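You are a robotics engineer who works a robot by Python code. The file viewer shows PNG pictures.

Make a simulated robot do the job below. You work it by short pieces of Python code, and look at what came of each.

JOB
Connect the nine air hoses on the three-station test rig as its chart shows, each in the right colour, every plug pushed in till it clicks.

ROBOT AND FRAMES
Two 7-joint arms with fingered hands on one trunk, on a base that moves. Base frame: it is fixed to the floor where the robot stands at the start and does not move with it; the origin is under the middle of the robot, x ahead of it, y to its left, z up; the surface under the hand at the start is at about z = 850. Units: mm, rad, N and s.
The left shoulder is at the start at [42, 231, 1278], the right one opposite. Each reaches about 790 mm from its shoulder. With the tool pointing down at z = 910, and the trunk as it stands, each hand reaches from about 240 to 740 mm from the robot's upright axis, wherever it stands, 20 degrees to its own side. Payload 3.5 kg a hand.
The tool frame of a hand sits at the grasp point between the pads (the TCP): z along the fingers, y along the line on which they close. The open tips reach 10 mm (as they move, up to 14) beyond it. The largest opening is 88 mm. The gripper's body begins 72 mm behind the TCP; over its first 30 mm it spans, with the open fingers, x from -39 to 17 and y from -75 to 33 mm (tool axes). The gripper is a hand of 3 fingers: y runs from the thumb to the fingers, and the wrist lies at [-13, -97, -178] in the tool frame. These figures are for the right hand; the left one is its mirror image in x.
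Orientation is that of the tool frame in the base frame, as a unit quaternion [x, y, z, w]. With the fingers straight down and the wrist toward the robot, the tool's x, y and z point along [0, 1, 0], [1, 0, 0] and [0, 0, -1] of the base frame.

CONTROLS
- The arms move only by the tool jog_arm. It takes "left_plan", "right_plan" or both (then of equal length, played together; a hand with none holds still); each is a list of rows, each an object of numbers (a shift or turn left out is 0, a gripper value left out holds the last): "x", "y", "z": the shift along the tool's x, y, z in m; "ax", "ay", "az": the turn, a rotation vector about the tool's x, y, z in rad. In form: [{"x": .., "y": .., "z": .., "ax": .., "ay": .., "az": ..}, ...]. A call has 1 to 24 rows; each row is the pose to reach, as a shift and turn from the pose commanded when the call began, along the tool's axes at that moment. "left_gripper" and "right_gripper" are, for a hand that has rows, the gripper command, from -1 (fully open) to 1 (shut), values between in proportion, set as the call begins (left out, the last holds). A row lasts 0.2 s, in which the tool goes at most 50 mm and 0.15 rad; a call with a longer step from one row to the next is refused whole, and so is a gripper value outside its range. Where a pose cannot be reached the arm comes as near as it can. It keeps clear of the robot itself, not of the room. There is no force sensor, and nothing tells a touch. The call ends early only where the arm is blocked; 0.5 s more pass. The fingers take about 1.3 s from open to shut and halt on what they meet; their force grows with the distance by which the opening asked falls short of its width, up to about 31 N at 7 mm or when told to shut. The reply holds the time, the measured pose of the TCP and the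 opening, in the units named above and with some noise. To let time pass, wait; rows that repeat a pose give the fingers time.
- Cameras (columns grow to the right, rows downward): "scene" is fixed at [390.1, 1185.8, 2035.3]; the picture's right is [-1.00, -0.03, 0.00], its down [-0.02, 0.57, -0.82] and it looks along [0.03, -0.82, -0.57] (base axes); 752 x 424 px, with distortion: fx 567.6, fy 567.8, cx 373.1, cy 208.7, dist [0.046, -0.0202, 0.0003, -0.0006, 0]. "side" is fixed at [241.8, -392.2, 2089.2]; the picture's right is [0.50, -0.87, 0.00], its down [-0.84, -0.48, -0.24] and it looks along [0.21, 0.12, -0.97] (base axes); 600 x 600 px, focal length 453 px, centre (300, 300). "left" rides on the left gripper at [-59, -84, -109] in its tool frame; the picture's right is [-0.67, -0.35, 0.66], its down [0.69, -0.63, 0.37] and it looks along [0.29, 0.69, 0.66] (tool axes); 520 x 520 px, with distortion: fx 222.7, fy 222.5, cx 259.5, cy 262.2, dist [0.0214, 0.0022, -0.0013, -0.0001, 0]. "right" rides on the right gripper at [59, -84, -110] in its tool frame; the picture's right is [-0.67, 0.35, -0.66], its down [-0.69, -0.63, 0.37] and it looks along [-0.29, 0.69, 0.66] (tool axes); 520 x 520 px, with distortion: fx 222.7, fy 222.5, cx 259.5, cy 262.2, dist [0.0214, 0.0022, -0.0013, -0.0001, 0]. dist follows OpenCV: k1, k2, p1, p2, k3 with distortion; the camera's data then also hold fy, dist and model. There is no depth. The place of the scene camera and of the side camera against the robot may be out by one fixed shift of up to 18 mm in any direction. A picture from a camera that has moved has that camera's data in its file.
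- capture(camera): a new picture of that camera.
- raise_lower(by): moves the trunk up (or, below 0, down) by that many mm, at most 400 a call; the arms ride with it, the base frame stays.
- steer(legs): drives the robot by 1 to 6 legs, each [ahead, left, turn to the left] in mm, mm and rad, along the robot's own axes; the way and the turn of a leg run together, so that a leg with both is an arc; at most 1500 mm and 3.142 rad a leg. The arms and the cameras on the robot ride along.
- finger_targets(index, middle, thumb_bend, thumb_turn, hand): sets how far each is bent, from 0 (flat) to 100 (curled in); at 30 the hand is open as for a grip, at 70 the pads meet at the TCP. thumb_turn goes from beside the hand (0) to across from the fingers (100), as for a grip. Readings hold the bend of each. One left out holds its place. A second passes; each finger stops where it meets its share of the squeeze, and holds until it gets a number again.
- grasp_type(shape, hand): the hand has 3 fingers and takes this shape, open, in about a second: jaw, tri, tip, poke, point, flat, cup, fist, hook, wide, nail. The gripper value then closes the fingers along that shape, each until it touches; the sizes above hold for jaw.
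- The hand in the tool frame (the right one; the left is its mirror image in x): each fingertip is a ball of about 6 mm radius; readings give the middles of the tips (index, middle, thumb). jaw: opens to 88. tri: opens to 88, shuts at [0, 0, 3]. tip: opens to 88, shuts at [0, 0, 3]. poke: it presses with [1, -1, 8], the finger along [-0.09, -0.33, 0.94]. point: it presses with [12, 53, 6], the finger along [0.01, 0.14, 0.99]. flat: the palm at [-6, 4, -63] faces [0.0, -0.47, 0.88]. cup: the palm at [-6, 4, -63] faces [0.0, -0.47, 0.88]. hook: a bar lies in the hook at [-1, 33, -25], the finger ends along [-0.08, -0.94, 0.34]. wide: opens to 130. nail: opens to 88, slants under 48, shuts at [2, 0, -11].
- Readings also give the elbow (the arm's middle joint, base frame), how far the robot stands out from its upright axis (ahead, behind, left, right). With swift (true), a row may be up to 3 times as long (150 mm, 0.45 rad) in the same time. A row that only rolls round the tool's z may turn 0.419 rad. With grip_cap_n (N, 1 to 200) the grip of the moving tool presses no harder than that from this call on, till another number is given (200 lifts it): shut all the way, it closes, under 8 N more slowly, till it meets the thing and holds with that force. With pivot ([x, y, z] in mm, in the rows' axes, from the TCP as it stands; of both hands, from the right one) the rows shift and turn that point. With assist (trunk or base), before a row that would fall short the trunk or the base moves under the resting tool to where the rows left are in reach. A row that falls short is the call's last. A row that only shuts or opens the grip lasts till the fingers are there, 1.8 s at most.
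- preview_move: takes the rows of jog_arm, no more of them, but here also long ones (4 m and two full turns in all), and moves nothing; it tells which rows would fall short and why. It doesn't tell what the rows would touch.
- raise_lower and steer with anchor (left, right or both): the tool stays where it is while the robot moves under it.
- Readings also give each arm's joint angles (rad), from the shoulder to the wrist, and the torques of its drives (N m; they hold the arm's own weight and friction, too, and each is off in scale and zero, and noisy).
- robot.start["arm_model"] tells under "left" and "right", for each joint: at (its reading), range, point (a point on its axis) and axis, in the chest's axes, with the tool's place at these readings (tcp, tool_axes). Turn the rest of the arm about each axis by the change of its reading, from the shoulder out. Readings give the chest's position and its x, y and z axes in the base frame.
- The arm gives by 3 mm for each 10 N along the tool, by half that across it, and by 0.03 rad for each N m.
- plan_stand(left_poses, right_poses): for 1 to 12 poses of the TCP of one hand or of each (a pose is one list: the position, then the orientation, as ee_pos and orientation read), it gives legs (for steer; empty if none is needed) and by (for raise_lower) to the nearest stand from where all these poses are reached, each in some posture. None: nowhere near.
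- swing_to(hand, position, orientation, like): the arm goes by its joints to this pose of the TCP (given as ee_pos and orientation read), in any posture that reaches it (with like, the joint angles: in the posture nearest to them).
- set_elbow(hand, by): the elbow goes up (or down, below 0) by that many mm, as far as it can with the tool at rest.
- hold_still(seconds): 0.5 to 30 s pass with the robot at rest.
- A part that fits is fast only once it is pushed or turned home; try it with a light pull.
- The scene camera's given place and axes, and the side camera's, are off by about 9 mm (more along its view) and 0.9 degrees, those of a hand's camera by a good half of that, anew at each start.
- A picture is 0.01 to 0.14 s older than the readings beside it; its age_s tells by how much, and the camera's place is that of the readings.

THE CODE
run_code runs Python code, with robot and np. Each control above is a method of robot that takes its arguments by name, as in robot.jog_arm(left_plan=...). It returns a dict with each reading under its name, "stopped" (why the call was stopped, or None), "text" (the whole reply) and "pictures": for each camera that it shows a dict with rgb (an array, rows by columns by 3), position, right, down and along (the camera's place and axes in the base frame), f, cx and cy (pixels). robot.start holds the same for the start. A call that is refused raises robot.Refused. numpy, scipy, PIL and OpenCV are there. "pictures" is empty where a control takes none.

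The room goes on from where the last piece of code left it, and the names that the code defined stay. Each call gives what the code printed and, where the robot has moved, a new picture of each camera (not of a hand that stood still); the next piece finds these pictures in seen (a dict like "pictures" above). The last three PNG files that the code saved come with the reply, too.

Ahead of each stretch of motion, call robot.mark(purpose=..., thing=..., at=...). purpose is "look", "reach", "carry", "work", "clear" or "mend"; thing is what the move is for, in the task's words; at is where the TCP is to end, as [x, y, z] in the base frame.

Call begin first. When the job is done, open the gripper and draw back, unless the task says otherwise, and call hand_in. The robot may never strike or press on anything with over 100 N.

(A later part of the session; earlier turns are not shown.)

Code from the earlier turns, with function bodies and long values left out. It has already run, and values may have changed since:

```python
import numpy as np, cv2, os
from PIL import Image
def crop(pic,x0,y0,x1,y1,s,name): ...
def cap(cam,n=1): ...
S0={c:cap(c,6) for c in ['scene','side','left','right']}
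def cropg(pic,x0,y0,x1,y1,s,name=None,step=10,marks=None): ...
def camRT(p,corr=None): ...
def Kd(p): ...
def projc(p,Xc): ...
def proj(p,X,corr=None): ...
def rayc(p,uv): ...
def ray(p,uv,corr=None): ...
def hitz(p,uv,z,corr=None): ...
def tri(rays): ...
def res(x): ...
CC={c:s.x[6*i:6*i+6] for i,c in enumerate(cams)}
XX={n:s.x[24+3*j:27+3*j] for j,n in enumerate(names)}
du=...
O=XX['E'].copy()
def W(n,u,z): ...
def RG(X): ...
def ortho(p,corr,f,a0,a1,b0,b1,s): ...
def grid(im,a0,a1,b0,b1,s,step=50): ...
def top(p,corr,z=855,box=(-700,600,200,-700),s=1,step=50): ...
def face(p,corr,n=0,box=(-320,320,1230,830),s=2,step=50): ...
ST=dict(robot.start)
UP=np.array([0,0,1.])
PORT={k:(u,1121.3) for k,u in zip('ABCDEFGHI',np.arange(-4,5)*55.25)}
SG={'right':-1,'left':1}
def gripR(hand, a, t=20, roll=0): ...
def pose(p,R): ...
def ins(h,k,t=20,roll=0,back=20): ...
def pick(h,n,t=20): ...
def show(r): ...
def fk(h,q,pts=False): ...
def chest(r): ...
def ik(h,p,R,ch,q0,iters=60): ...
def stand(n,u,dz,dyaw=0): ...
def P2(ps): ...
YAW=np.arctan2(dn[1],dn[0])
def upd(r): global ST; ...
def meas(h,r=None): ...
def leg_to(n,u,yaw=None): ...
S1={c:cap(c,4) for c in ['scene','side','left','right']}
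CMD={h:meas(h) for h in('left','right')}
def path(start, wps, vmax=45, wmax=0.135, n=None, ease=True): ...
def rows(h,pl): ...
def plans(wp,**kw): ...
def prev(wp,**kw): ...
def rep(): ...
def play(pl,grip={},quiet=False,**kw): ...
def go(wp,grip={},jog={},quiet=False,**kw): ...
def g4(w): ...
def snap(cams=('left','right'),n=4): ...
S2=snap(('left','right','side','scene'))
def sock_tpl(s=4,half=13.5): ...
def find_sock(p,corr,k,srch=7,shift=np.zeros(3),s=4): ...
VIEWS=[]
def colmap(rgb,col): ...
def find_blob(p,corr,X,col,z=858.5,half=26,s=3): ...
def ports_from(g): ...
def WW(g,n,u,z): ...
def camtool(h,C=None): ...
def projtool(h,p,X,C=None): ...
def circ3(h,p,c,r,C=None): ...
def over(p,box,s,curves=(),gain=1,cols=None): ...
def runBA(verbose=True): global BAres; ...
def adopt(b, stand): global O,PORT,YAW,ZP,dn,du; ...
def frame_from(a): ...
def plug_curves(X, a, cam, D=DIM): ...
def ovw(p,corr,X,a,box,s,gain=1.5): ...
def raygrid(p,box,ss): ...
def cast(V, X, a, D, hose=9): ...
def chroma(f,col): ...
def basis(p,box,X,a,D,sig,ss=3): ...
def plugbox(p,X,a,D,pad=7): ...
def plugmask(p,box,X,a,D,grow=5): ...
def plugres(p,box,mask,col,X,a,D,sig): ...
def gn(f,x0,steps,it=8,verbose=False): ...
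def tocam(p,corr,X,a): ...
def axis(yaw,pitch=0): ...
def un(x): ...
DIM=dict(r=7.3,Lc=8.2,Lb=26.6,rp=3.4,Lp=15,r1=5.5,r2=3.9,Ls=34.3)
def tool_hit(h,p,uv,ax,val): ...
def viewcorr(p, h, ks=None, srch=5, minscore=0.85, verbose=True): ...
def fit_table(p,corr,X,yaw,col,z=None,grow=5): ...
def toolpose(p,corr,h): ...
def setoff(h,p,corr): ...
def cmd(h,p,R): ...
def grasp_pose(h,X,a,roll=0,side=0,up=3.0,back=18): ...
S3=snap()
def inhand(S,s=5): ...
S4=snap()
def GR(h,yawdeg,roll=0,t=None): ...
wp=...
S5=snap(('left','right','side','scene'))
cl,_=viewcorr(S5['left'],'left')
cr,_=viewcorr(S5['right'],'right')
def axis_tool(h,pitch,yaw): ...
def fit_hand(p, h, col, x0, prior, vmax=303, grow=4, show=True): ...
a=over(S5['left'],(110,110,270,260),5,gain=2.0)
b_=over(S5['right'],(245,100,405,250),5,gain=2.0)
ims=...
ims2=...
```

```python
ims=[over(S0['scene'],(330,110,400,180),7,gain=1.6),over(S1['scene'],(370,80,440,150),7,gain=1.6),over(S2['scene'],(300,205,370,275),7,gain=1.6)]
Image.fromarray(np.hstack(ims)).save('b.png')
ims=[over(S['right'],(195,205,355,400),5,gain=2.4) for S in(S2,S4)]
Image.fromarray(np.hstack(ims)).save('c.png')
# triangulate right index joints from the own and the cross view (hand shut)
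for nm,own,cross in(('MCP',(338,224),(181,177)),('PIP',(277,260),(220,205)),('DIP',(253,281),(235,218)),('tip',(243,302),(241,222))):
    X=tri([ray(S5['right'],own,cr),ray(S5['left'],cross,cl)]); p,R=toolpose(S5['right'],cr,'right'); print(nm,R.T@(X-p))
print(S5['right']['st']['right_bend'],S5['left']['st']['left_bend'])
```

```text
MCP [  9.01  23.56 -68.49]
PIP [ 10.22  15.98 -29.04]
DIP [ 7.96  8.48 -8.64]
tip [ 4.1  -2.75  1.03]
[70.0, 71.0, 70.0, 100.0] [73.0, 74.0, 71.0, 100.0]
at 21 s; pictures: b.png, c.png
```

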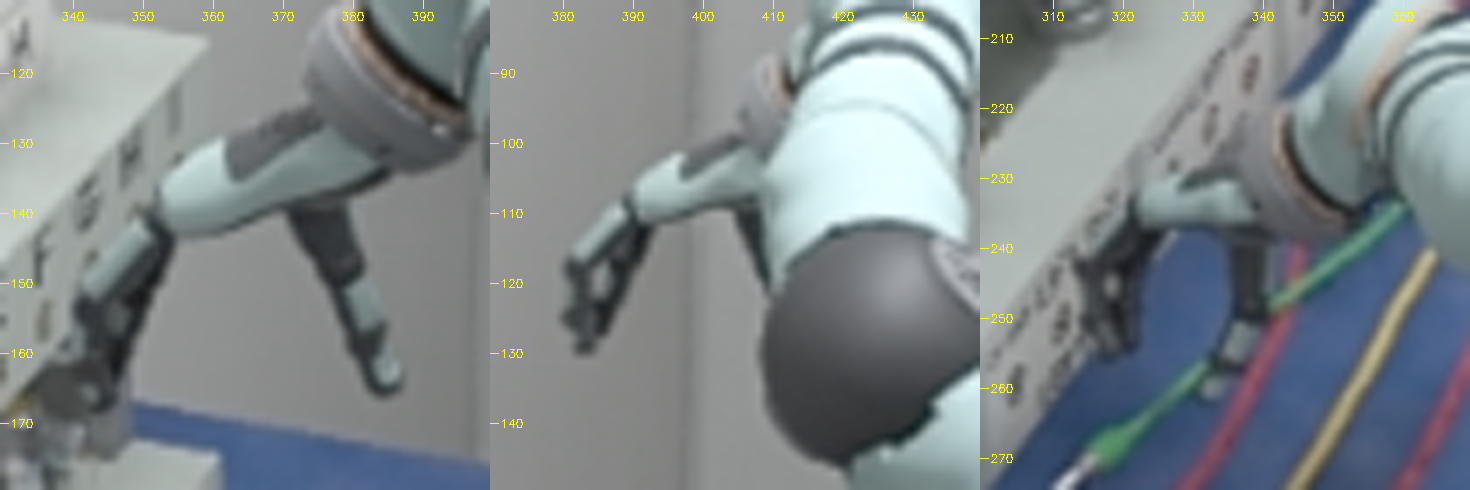

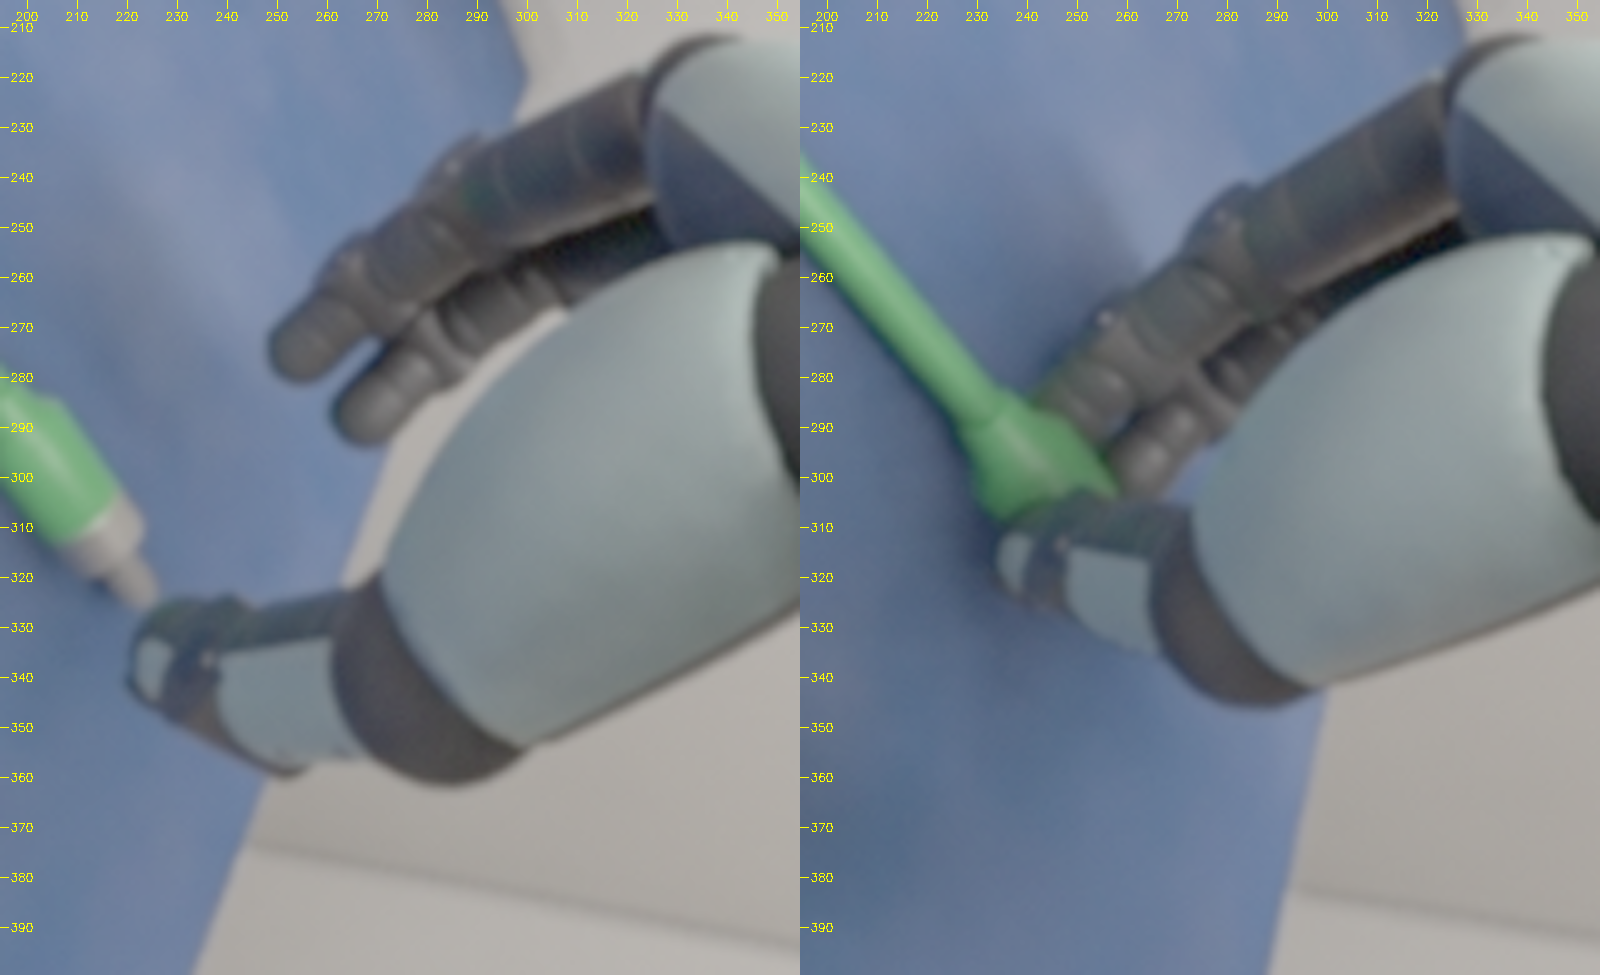

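```python
def addview(S,h,nm,stand,corr=None):
    c,o=viewcorr(S[h],h,verbose=False)
    o={k:f for k in o for f in [find_sock(S[h],c,k,srch=3)] if f and f['score']>0.9}
    VIEWS.append(dict(h=h,p=S[h],o=o,name=nm,stand=stand))
for h in('left','right'):
    addview(S3,h,'S3',1); addview(S5,h,'S5',1)
b=runBA(); adopt(b,1); print(O,YAW,PORT['A'],PORT['L1'])
cl,_=viewcorr(S5['left'],'left'); cr,_=viewcorr(S5['right'],'right')
ZT=PORT['L1'][1]-34.0
DIM=dict(r=7.0,Lc=8.0,Lb=25.8,rp=3.3,Lp=14.5,r1=5.3,r2=3.8,Ls=33.3)
PLl=fit_table(S5['right'],cr,W(-48,-266,859),np.radians(45),'g',z=ZT+7.5,grow=3); PLr=fit_table(S5['left'],cl,W(-31,229,859),np.radians(-46),'g',z=ZT+7.5,grow=3)
Image.fromarray(np.hstack([PLl[2],PLr[2]])).save('a.png')
```

```text
rms 0.47435778375585574
left [-1.23  1.25  5.89] [-8.56 -0.84 -1.96] +- [0.38 0.4  0.7 ] [1.78 1.47 1.44]
right [3.79 0.53 0.81] [-3.32  2.1   6.85] +- [0.38 0.4  0.64] [1.79 1.52 1.45]
side [1.   0.87 9.  ] [-13.53   6.62  -2.67] +- [2.9  2.94 1.37] [1.75 1.83 2.97]
scene [-1.49  1.59  9.64] [14.63 -4.03  8.  ] +- [4.97 3.42 3.41] [1.64 2.65 2.27]
g [  -0.42   -0.53    0.   1122.44  886.32   55.     48.    170.    860.99] 1.5644382646996844 [  2.11   2.68   0.     0.48   0.49  55.    48.   170.     0.85]
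B [[ 0.13 -0.48]
 [ 0.17 -0.08]] [-0.02 -0.74]
E [[-0.   -0.    0.    0.    0.    0.  ]
 [ 0.   -0.    0.   -0.    0.    0.  ]
 [ 0.14  0.44  0.24 -0.63  0.14  0.15]
 [-0.12  0.59  0.72 -1.35  1.54 -1.04]
 [ 0.19  0.16  0.15 -0.36  0.23  0.2 ]
 [ 0.19 -0.13  0.28 -1.68 -0.14  0.41]]
[ 592.06 -431.58    0.  ] -0.33109371157610473 (np.float64(-220.0), np.float64(1122.4398039884827)) (np.float64(-218.0), np.float64(886.321680376255))
left sock {'C': 0.96, 'D': 0.97, 'L3': 0.94, 'M1': 0.94, 'M2': 0.95, 'M3': 0.96, 'R1': 0.95, 'R2': 0.95, 'R3': 0.94} shift [ 0.86  0.29 -0.35] [-1.54  1.6  -1.29] res 2.3
right sock {'F': 0.97, 'G': 0.96, 'L1': 0.93, 'L2': 0.94, 'L3': 0.96, 'M1': 0.96, 'M2': 0.95, 'M3': 0.93, 'R1': 0.94} shift [ 0.15 -0.25  0.07] [-1.5  -0.01  0.56] res 2.4
plug [ -49.42 -263.46    0.79] yaw deg 45.5 rms 0.75
plug [-40.38 219.75  -0.75] yaw deg -43.2 rms 2.26
at 21 s; pictures: a.png
```

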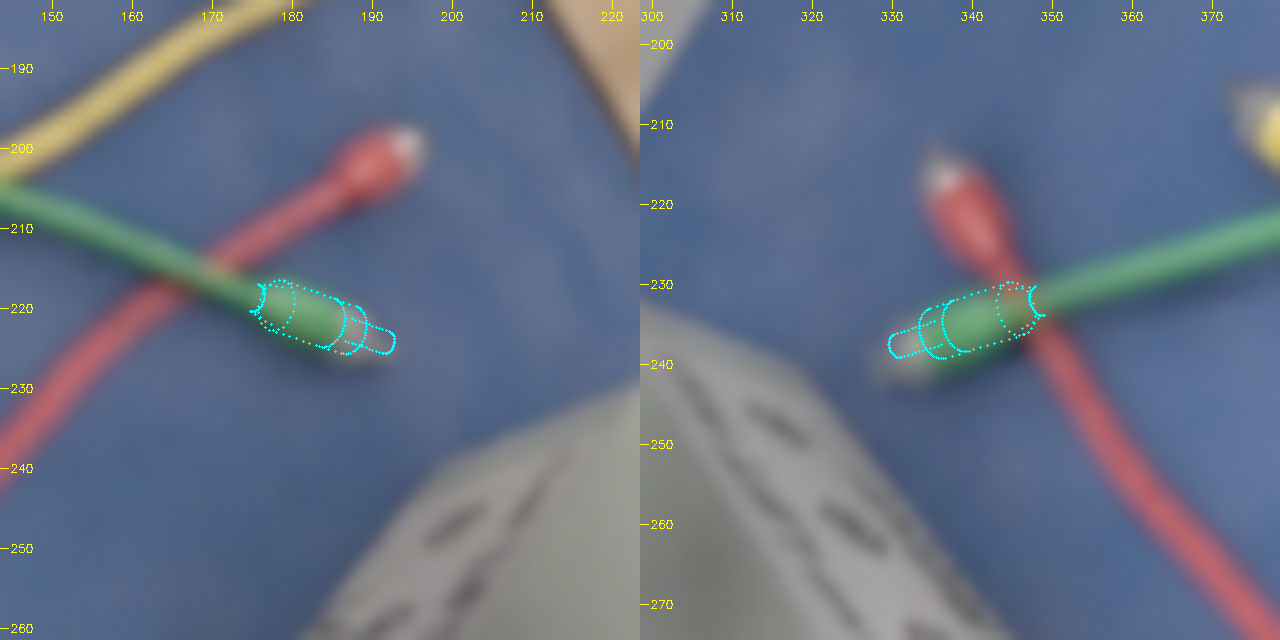

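```python
def chroma(f,col):
    R,G,B=f[...,0],f[...,1],f[...,2]
    if col=='r': return np.maximum((48*R-65*G+17*B)/60,0)
    if col=='g': return np.maximum(-(48*R-65*G+17*B)/60-1.0*np.maximum(R-B,0),0)
    return np.maximum(np.minimum(R,G*1.2)-B,0)
TILT=10
PLr=(W(-32,227,ZT+7.5),axis(np.radians(-46)))
gl=grasp_pose('left',PLl[0],PLl[1]); gr=grasp_pose('right',PLr[0],PLr[1])
robot.mark(purpose='mend',thing='green hose (dropped, both plugs)',at=[float(v) for v in gr[0]])
wp={'left':[(W(-105,-150,1050),GR('left',20,5,13)),(gl[0]+UP*40-PLl[1]*10,gl[1])],
    'right':[(W(-100,125,1050),GR('right',-20,5,13)),(gr[0]+UP*40-PLr[1]*14,gr[1])]}
r=go(wp,grip={'left':g4(30),'right':g4(26)},vmax=40,wmax=0.12)
S6=snap(('left','right','side','scene'))
cl,_=viewcorr(S6['left'],'left'); cr,_=viewcorr(S6['right'],'right')
setoff('left',S6['left'],cl); setoff('right',S6['right'],cr)
PLl=fit_table(S6['left'],cl,PLl[0],np.radians(45),'g',z=ZT+7); PLr=fit_table(S6['right'],cr,PLr[0],np.radians(-46),'g',z=ZT+7)
Image.fromarray(np.hstack([PLl[2],PLr[2]])).save('a.png')
Image.fromarray(top(S6['right'],cr,ZT+5,(150,290,0,-100),7,10)).save('b.png')
```

```text
left nuz [ -67.6 -242.2  900.7] err [ 1.5  1.3 -2.1] rot(mrad) [-1. -2. -3.] w 13.2 q [1.532, 1.29, -1.667, 1.616, 1.787, -0.569, -0.038] elbow [-385. -426. 1194.]
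right nuz [-54.5 205.4 902.2] err [-0.2  1.4 -0.6] rot(mrad) [-7. -1.  2.] w 25.7 q [0.962, 0.744, -0.595, 1.588, 1.333, -1.422, 0.332] elbow [-360.  432. 1018.]
clock 23.6 chest [-639.8   39.9 1148.3]
left sock {'L2': 0.95, 'L3': 0.95, 'M1': 0.95, 'M2': 0.95, 'M3': 0.94} shift [-0.24 -0.11  0.74] [ 1.15 -0.38  0.4 ] res 0.3
right sock {'M1': 0.94, 'M2': 0.95, 'M3': 0.95, 'R1': 0.96} shift [-0.2   0.5   0.07] [0.28 0.17 1.64] res 0.3
left actual [ -67.97 -241.48  901.15] off [ 1.07  2.   -1.68] [ 1.1   0.1  -5.47]
right actual [-53.89 205.2  902.39] off [ 0.34  1.22 -0.43] [-7.16  2.92 -0.13]
plug [ -49.32 -263.58    0.77] yaw deg 44.0 rms 1.98
plug [-34.3  220.58  -0.72] yaw deg -41.2 rms 2.01
at 28 s; pictures: scene, right, left, side, a.png, b.png
```

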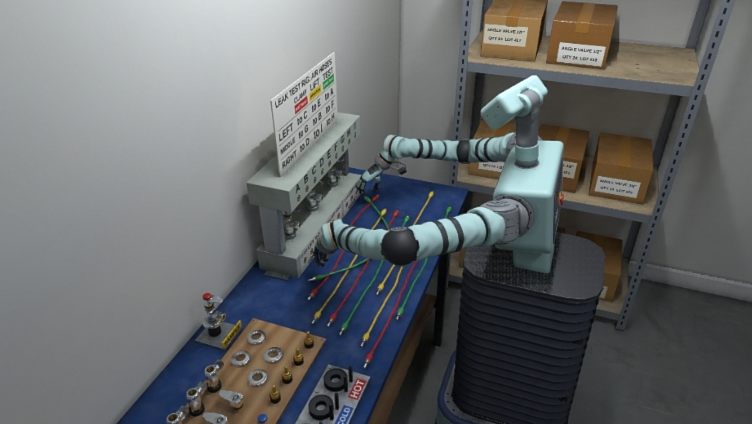

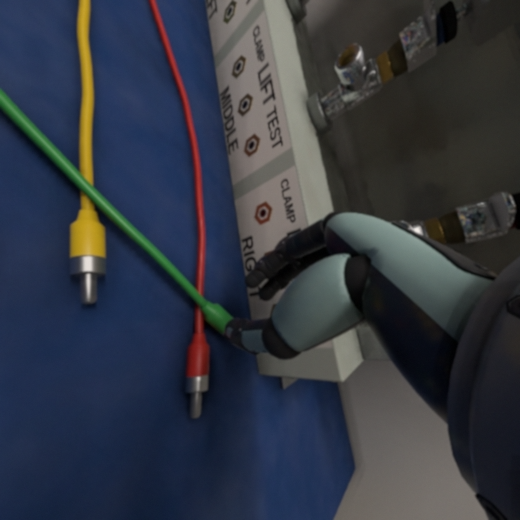

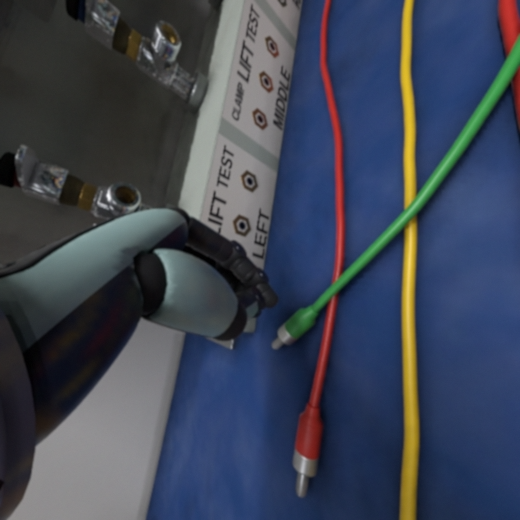

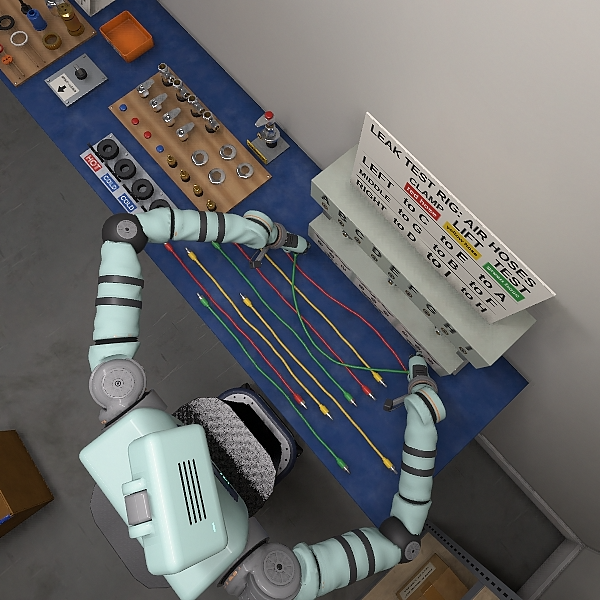

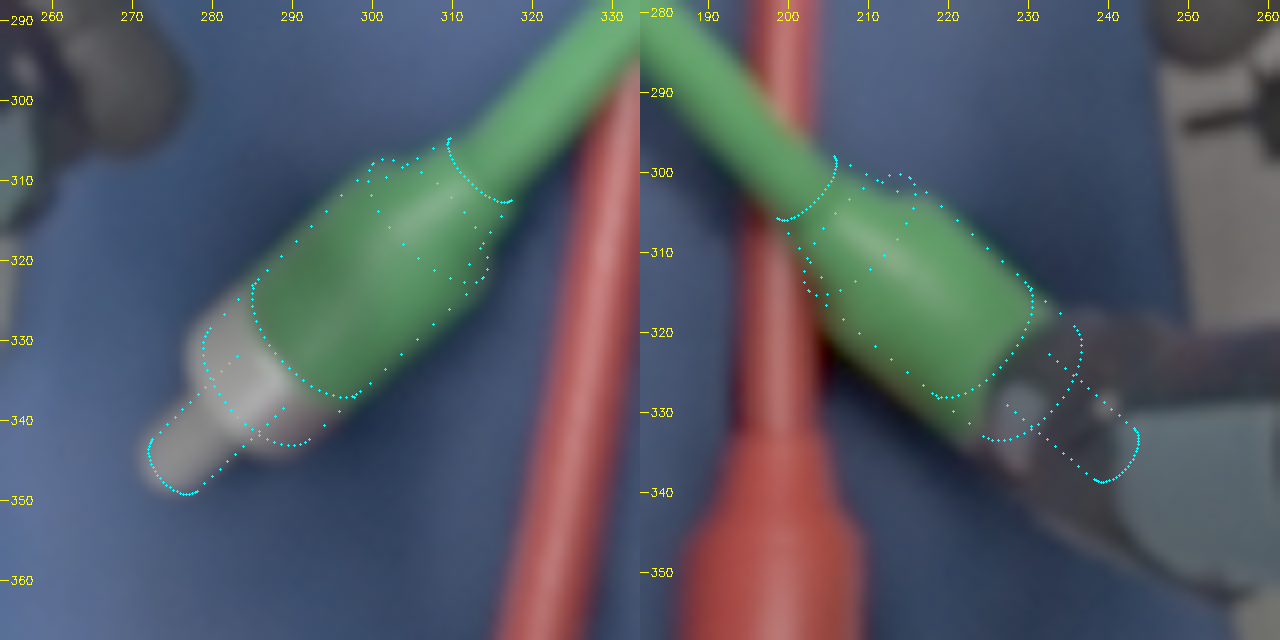

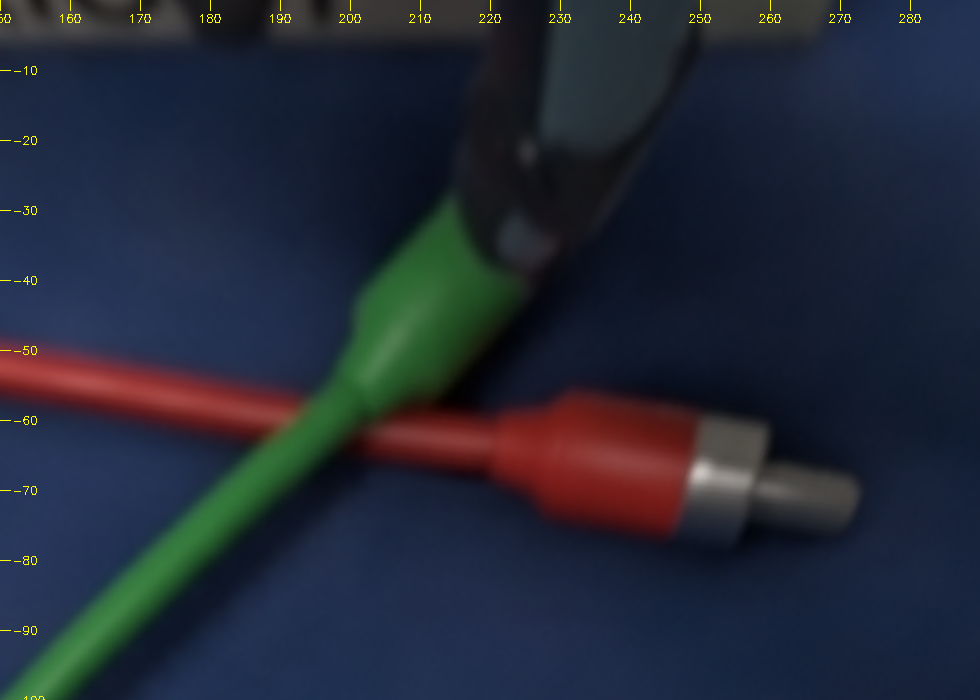

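```python
print(ST['left_bend'],ST['left_fingertips'],ST['right_bend'],ST['right_fingertips'])
def across(p,corr,X,a,s=10,L=(-45,22),Wd=14,gain=1.6):
    # picture in the plane through the plug axis that faces the camera
    R,t=camRT(p,corr); w=t-X; e=np.cross(a,w); e/=np.linalg.norm(e)
    A,B=np.meshgrid(np.arange(L[0],L[1],1/s),np.arange(Wd,-Wd,-1/s)); P=X+A[...,None]*a+B[...,None]*e
    uv=proj(p,P,corr).astype(np.float32); im=cv2.remap(p['rgbf'],uv[...,0],uv[...,1],cv2.INTER_CUBIC)
    im=(255*(np.clip(im,0,255)/255)**(1/gain)).astype(np.uint8); return grid(im,L[0],L[1],Wd,-Wd,s,5)
DIM=dict(r=7.5,Lc=8.3,Lb=27,rp=3.4,Lp=15,r1=5.5,r2=3.9,Ls=35)
fy=fit_table(S6['right'],cr,XX['y1r']+du*21,-np.pi/2,'y',z=ZT+7.7); fr=fit_table(S6['right'],cr,XX['r1r']+du*21,-1.74,'r',z=ZT+7.7); fl=fit_table(S6['left'],cl,XX['r1l']-du*21,np.pi/2-.1,'r',z=ZT+7.7)
Image.fromarray(np.vstack([across(S6['right'],cr,*fy[:2],s=14),across(S6['right'],cr,*fr[:2],s=14),across(S6['left'],cl,*fl[:2],s=14)])).save('a.png')
Image.fromarray(over(S6['left'],(190,225,300,345),8,[circ3('left',S6['left'],c,6) for c in ST['left_fingertips']],gain=2.2)).save('b.png')
```

```text
[75.0, 75.0, 80.0, 100.0] [[-4.9, -1.2, -3.8], [8.6, -1.2, -7.2], [0.2, 8.0, -5.6]] [58.0, 59.0, 57.0, 100.0] [[4.5, 18.0, 4.3], [-9.6, 18.3, 2.2], [-0.4, -19.9, 2.0]]
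plug [-129.14  178.05   -1.57] yaw deg -89.9 rms 1.32
plug [-71.05 254.77  -1.74] yaw deg -99.7 rms 0.75
plug [ -76.75 -335.63    1.47] yaw deg 84.4 rms 0.97
at 28 s; pictures: a.png, b.png
```

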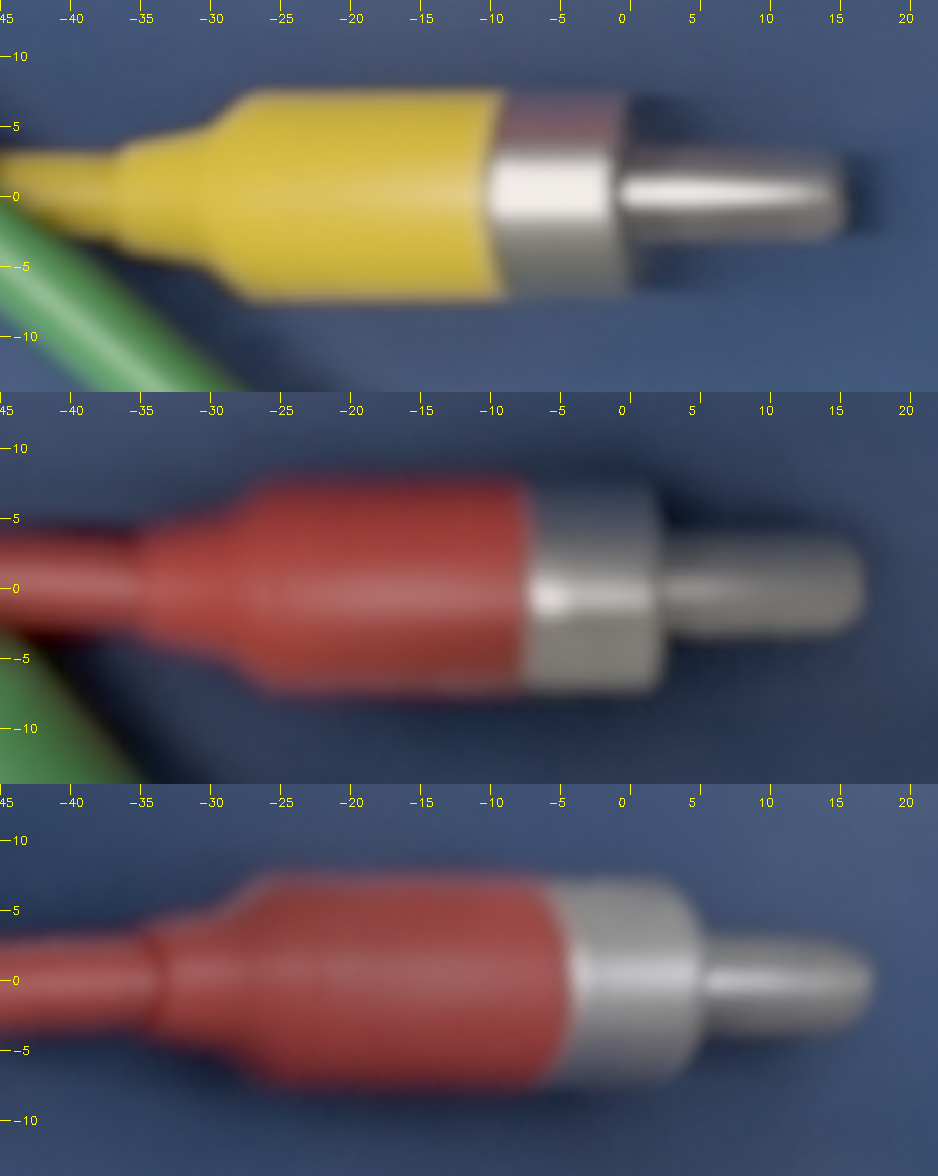

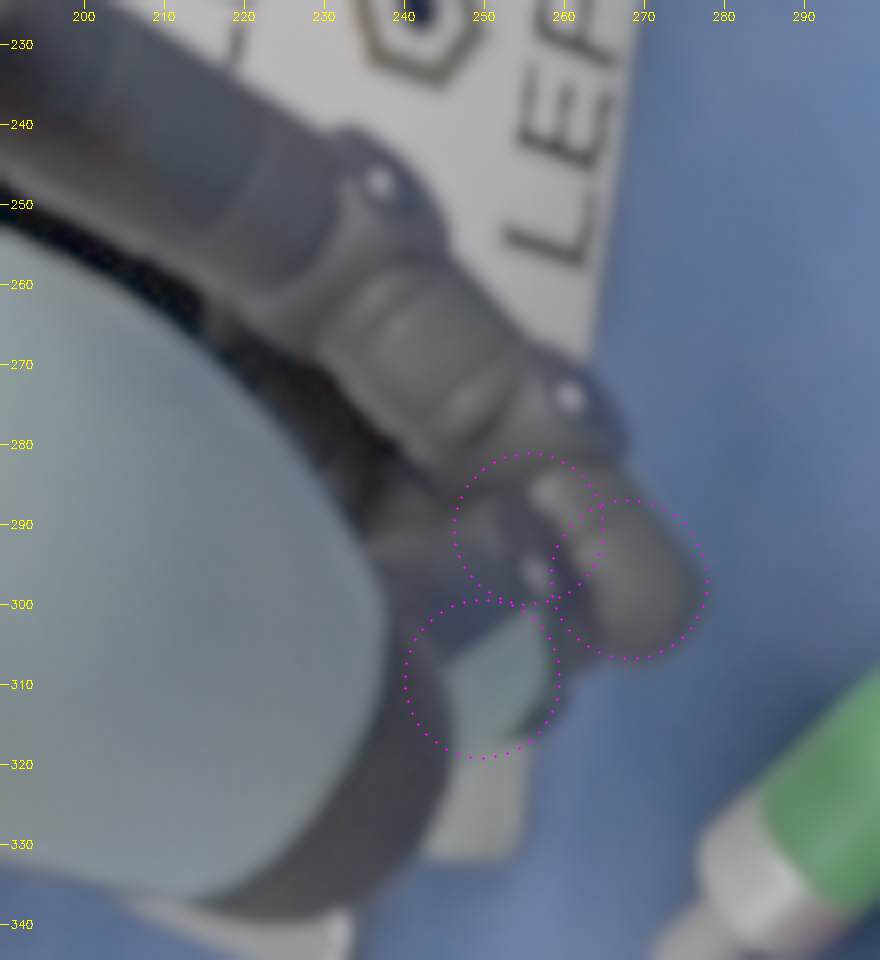

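```python
robot.mark(purpose='mend',thing='left hand (thumb wedged between the fingers)',at=[float(v) for v in CMD['left'][0]])
r=upd(robot.finger_targets(index=40,middle=40,hand='left'))
print(ST['left_bend'],ST['left_fingertips'],ST['left_width'])
```

```text
[75.0, 75.0, 80.0, 100.0] [[-4.7, -2.1, -4.4], [9.2, -1.3, -6.8], [0.1, 7.4, -6.1]] 0.0
at 29 s; pictures: scene, left, side
```

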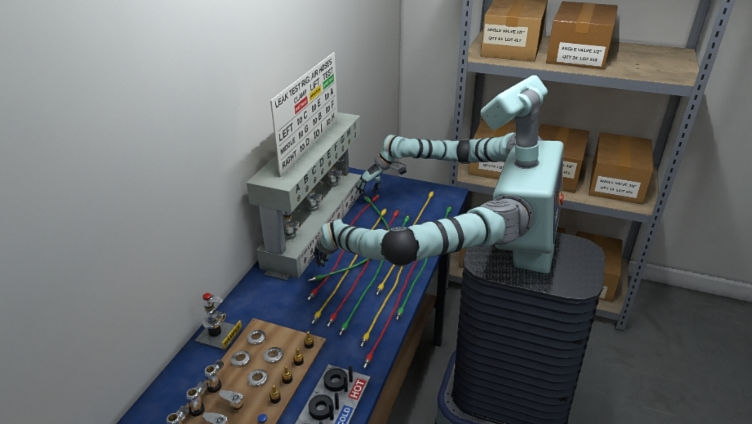

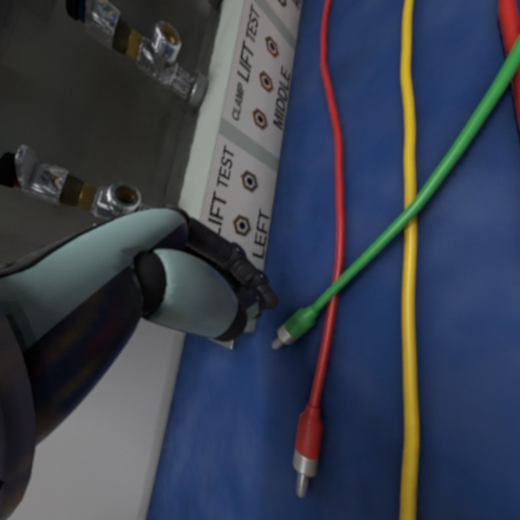

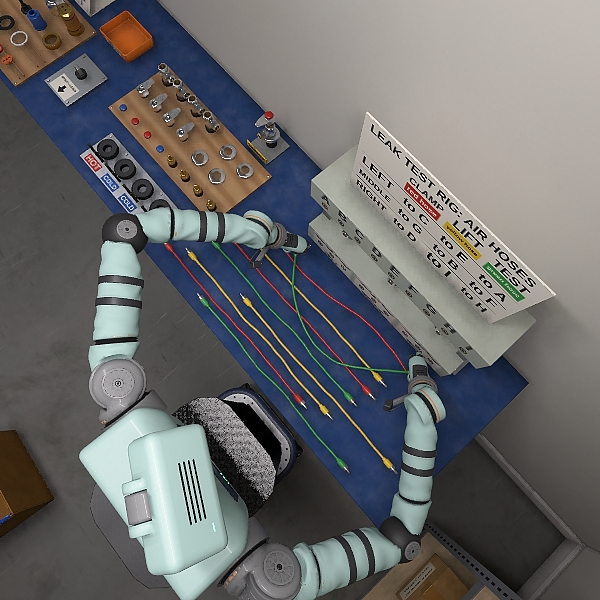

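```python
r=upd(robot.finger_targets(index=92,middle=92,thumb_bend=72,hand='left'))
print(ST['left_bend'],ST['left_fingertips'],ST['left_width'])
t=np.array(ST['left_fingertips'])
if min(t[2,2]-t[0,2],t[2,2]-t[1,2])>7:
    r=upd(robot.finger_targets(thumb_bend=45,hand='left'))
    print(ST['left_bend'],ST['left_fingertips'],ST['left_width'])
```

```text
[79.0, 78.0, 77.0, 100.0] [[-4.4, -7.6, -10.7], [7.9, -5.7, -9.6], [1.2, 7.0, -2.7]] 2.4
at 30 s; pictures: scene, side
```

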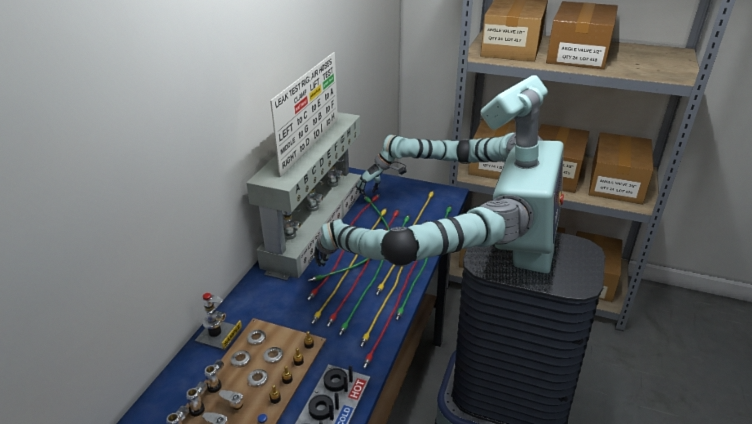

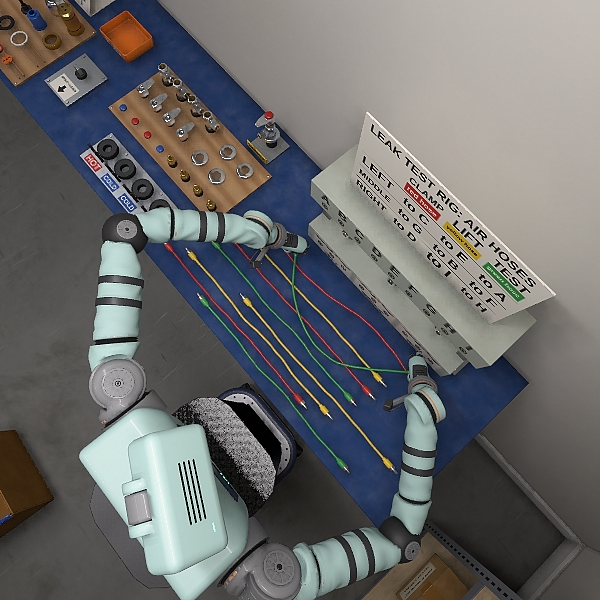

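```python
r=upd(robot.finger_targets(index=92,middle=92,thumb_bend=45,hand='left'))
print(ST['left_bend'],ST['left_fingertips'],ST['left_width'])
p=snap(('left',),2)['left']
Image.fromarray(over(p,(190,225,320,375),6,[circ3('left',p,c,6) for c in ST['left_fingertips']],gain=2.2)).save('b.png')
```

```text
[81.0, 80.0, 64.0, 100.0] [[-3.6, -12.0, -14.4], [8.9, -9.2, -12.7], [1.3, 2.1, -5.6]] 1.7
at 32 s; pictures: scene, side, b.png
```

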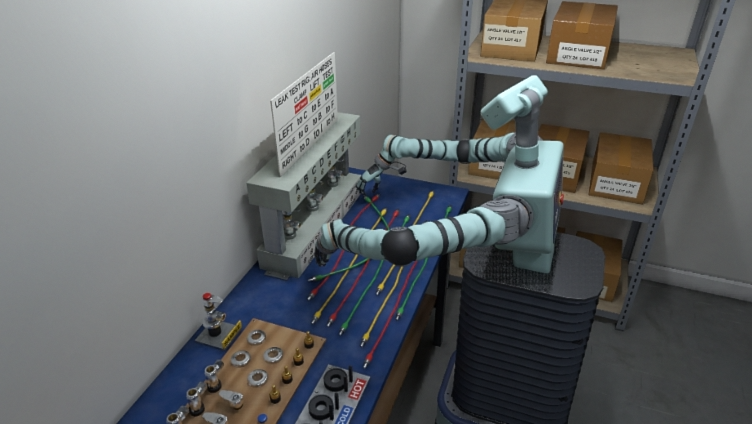

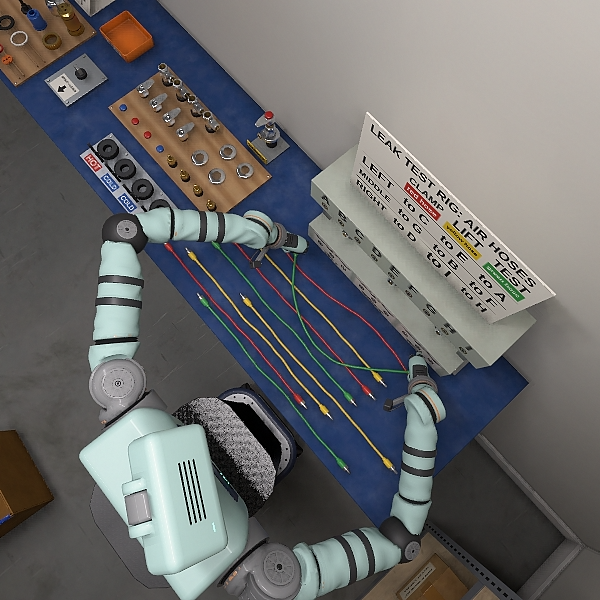

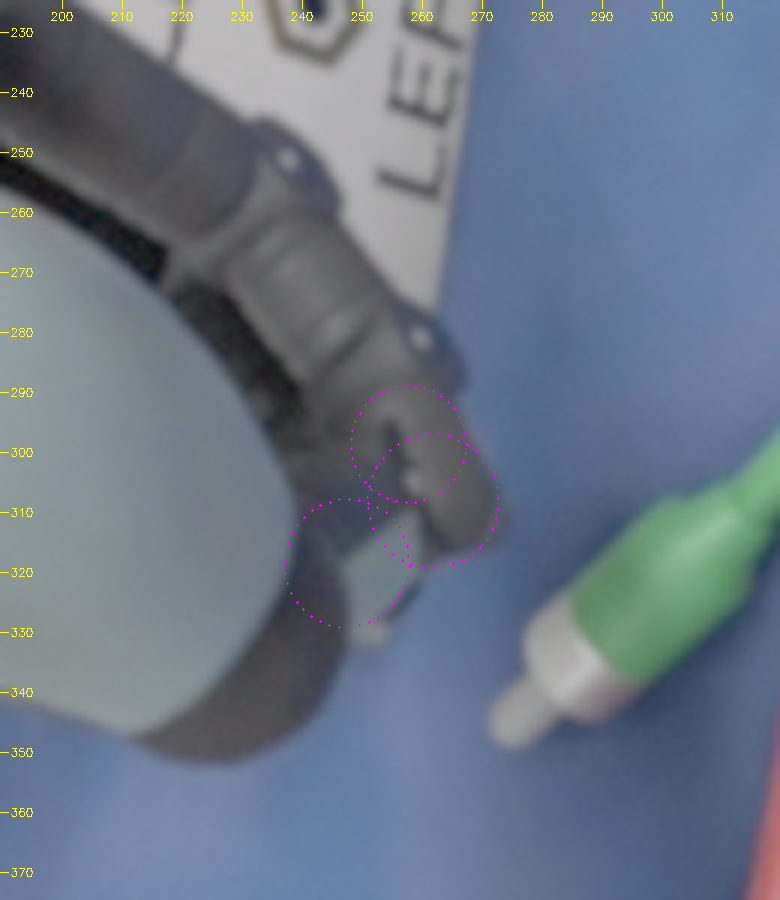

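```python
r=upd(robot.finger_targets(index=100,middle=100,thumb_bend=25,hand='left'))
print(ST['left_bend'],ST['left_fingertips'],ST['left_width'])
p=snap(('left',),2)['left']
Image.fromarray(over(p,(190,225,330,405),6,[circ3('left',p,c,6) for c in ST['left_fingertips']],gain=2.2)).save('b.png')
```

```text
[81.0, 80.0, 76.0, 100.0] [[-4.1, -11.5, -13.4], [8.9, -8.4, -11.7], [2.3, 2.3, -3.2]] 3.1
at 33 s; pictures: scene, side, b.png
```

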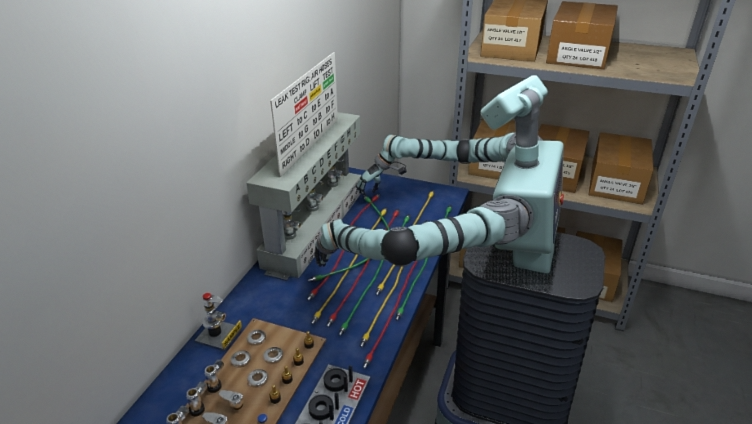

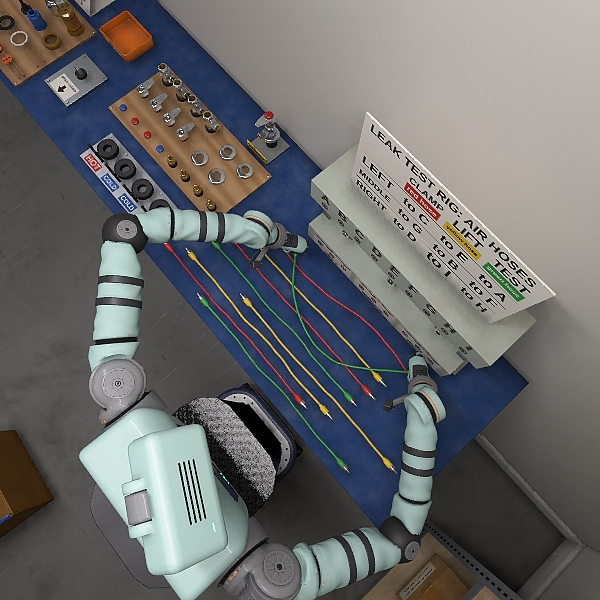

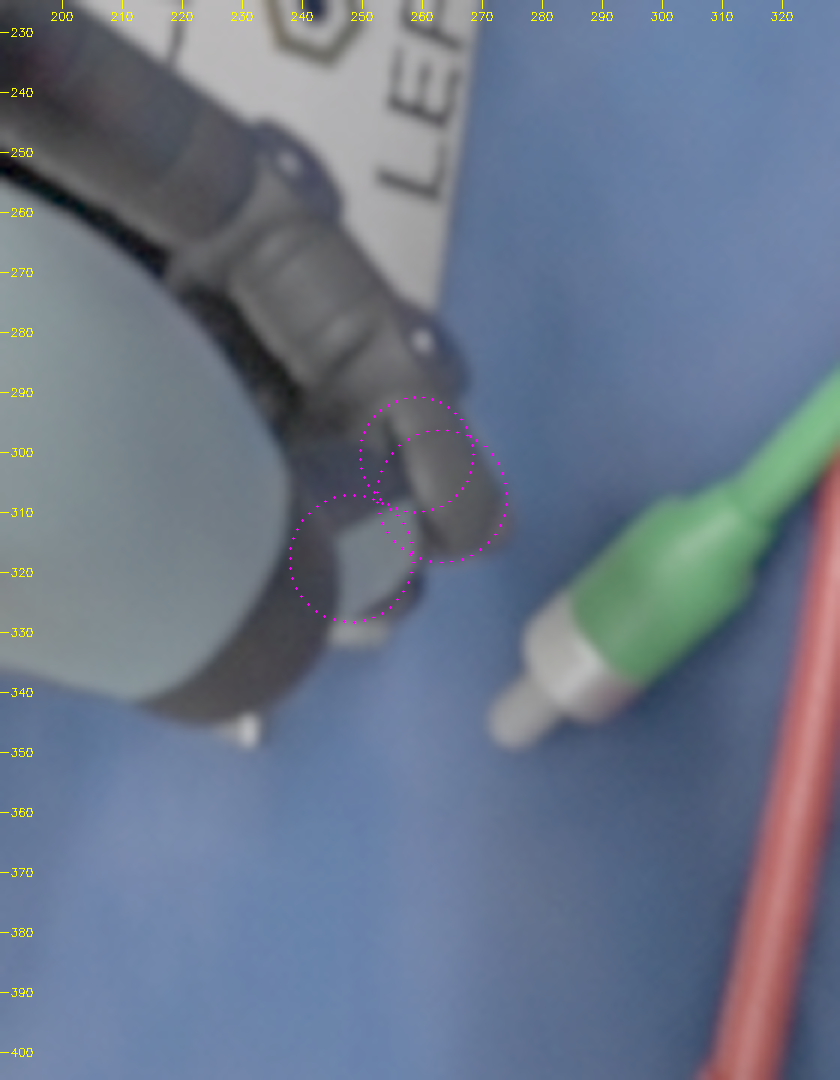

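```python
r=play({'left':[CMD['left']]},grip={'left':-1},quiet=True)
print(ST['clock'],ST['left_bend'],ST['left_fingertips'],ST['left_width'],ST['left_shape'])
p=snap(('left',),2)['left']
Image.fromarray(over(p,(190,225,330,405),6,[circ3('left',p,c,6) for c in ST['left_fingertips']],gain=2.2)).save('b.png')
```

```text
34.4 [31.0, 30.0, 33.0, 98.0] [[-5.5, 48.8, 3.1], [10.2, 50.6, 2.8], [-0.5, -49.8, 1.0]] 83.2 jaw
at 34 s; pictures: scene, left, side, b.png
```

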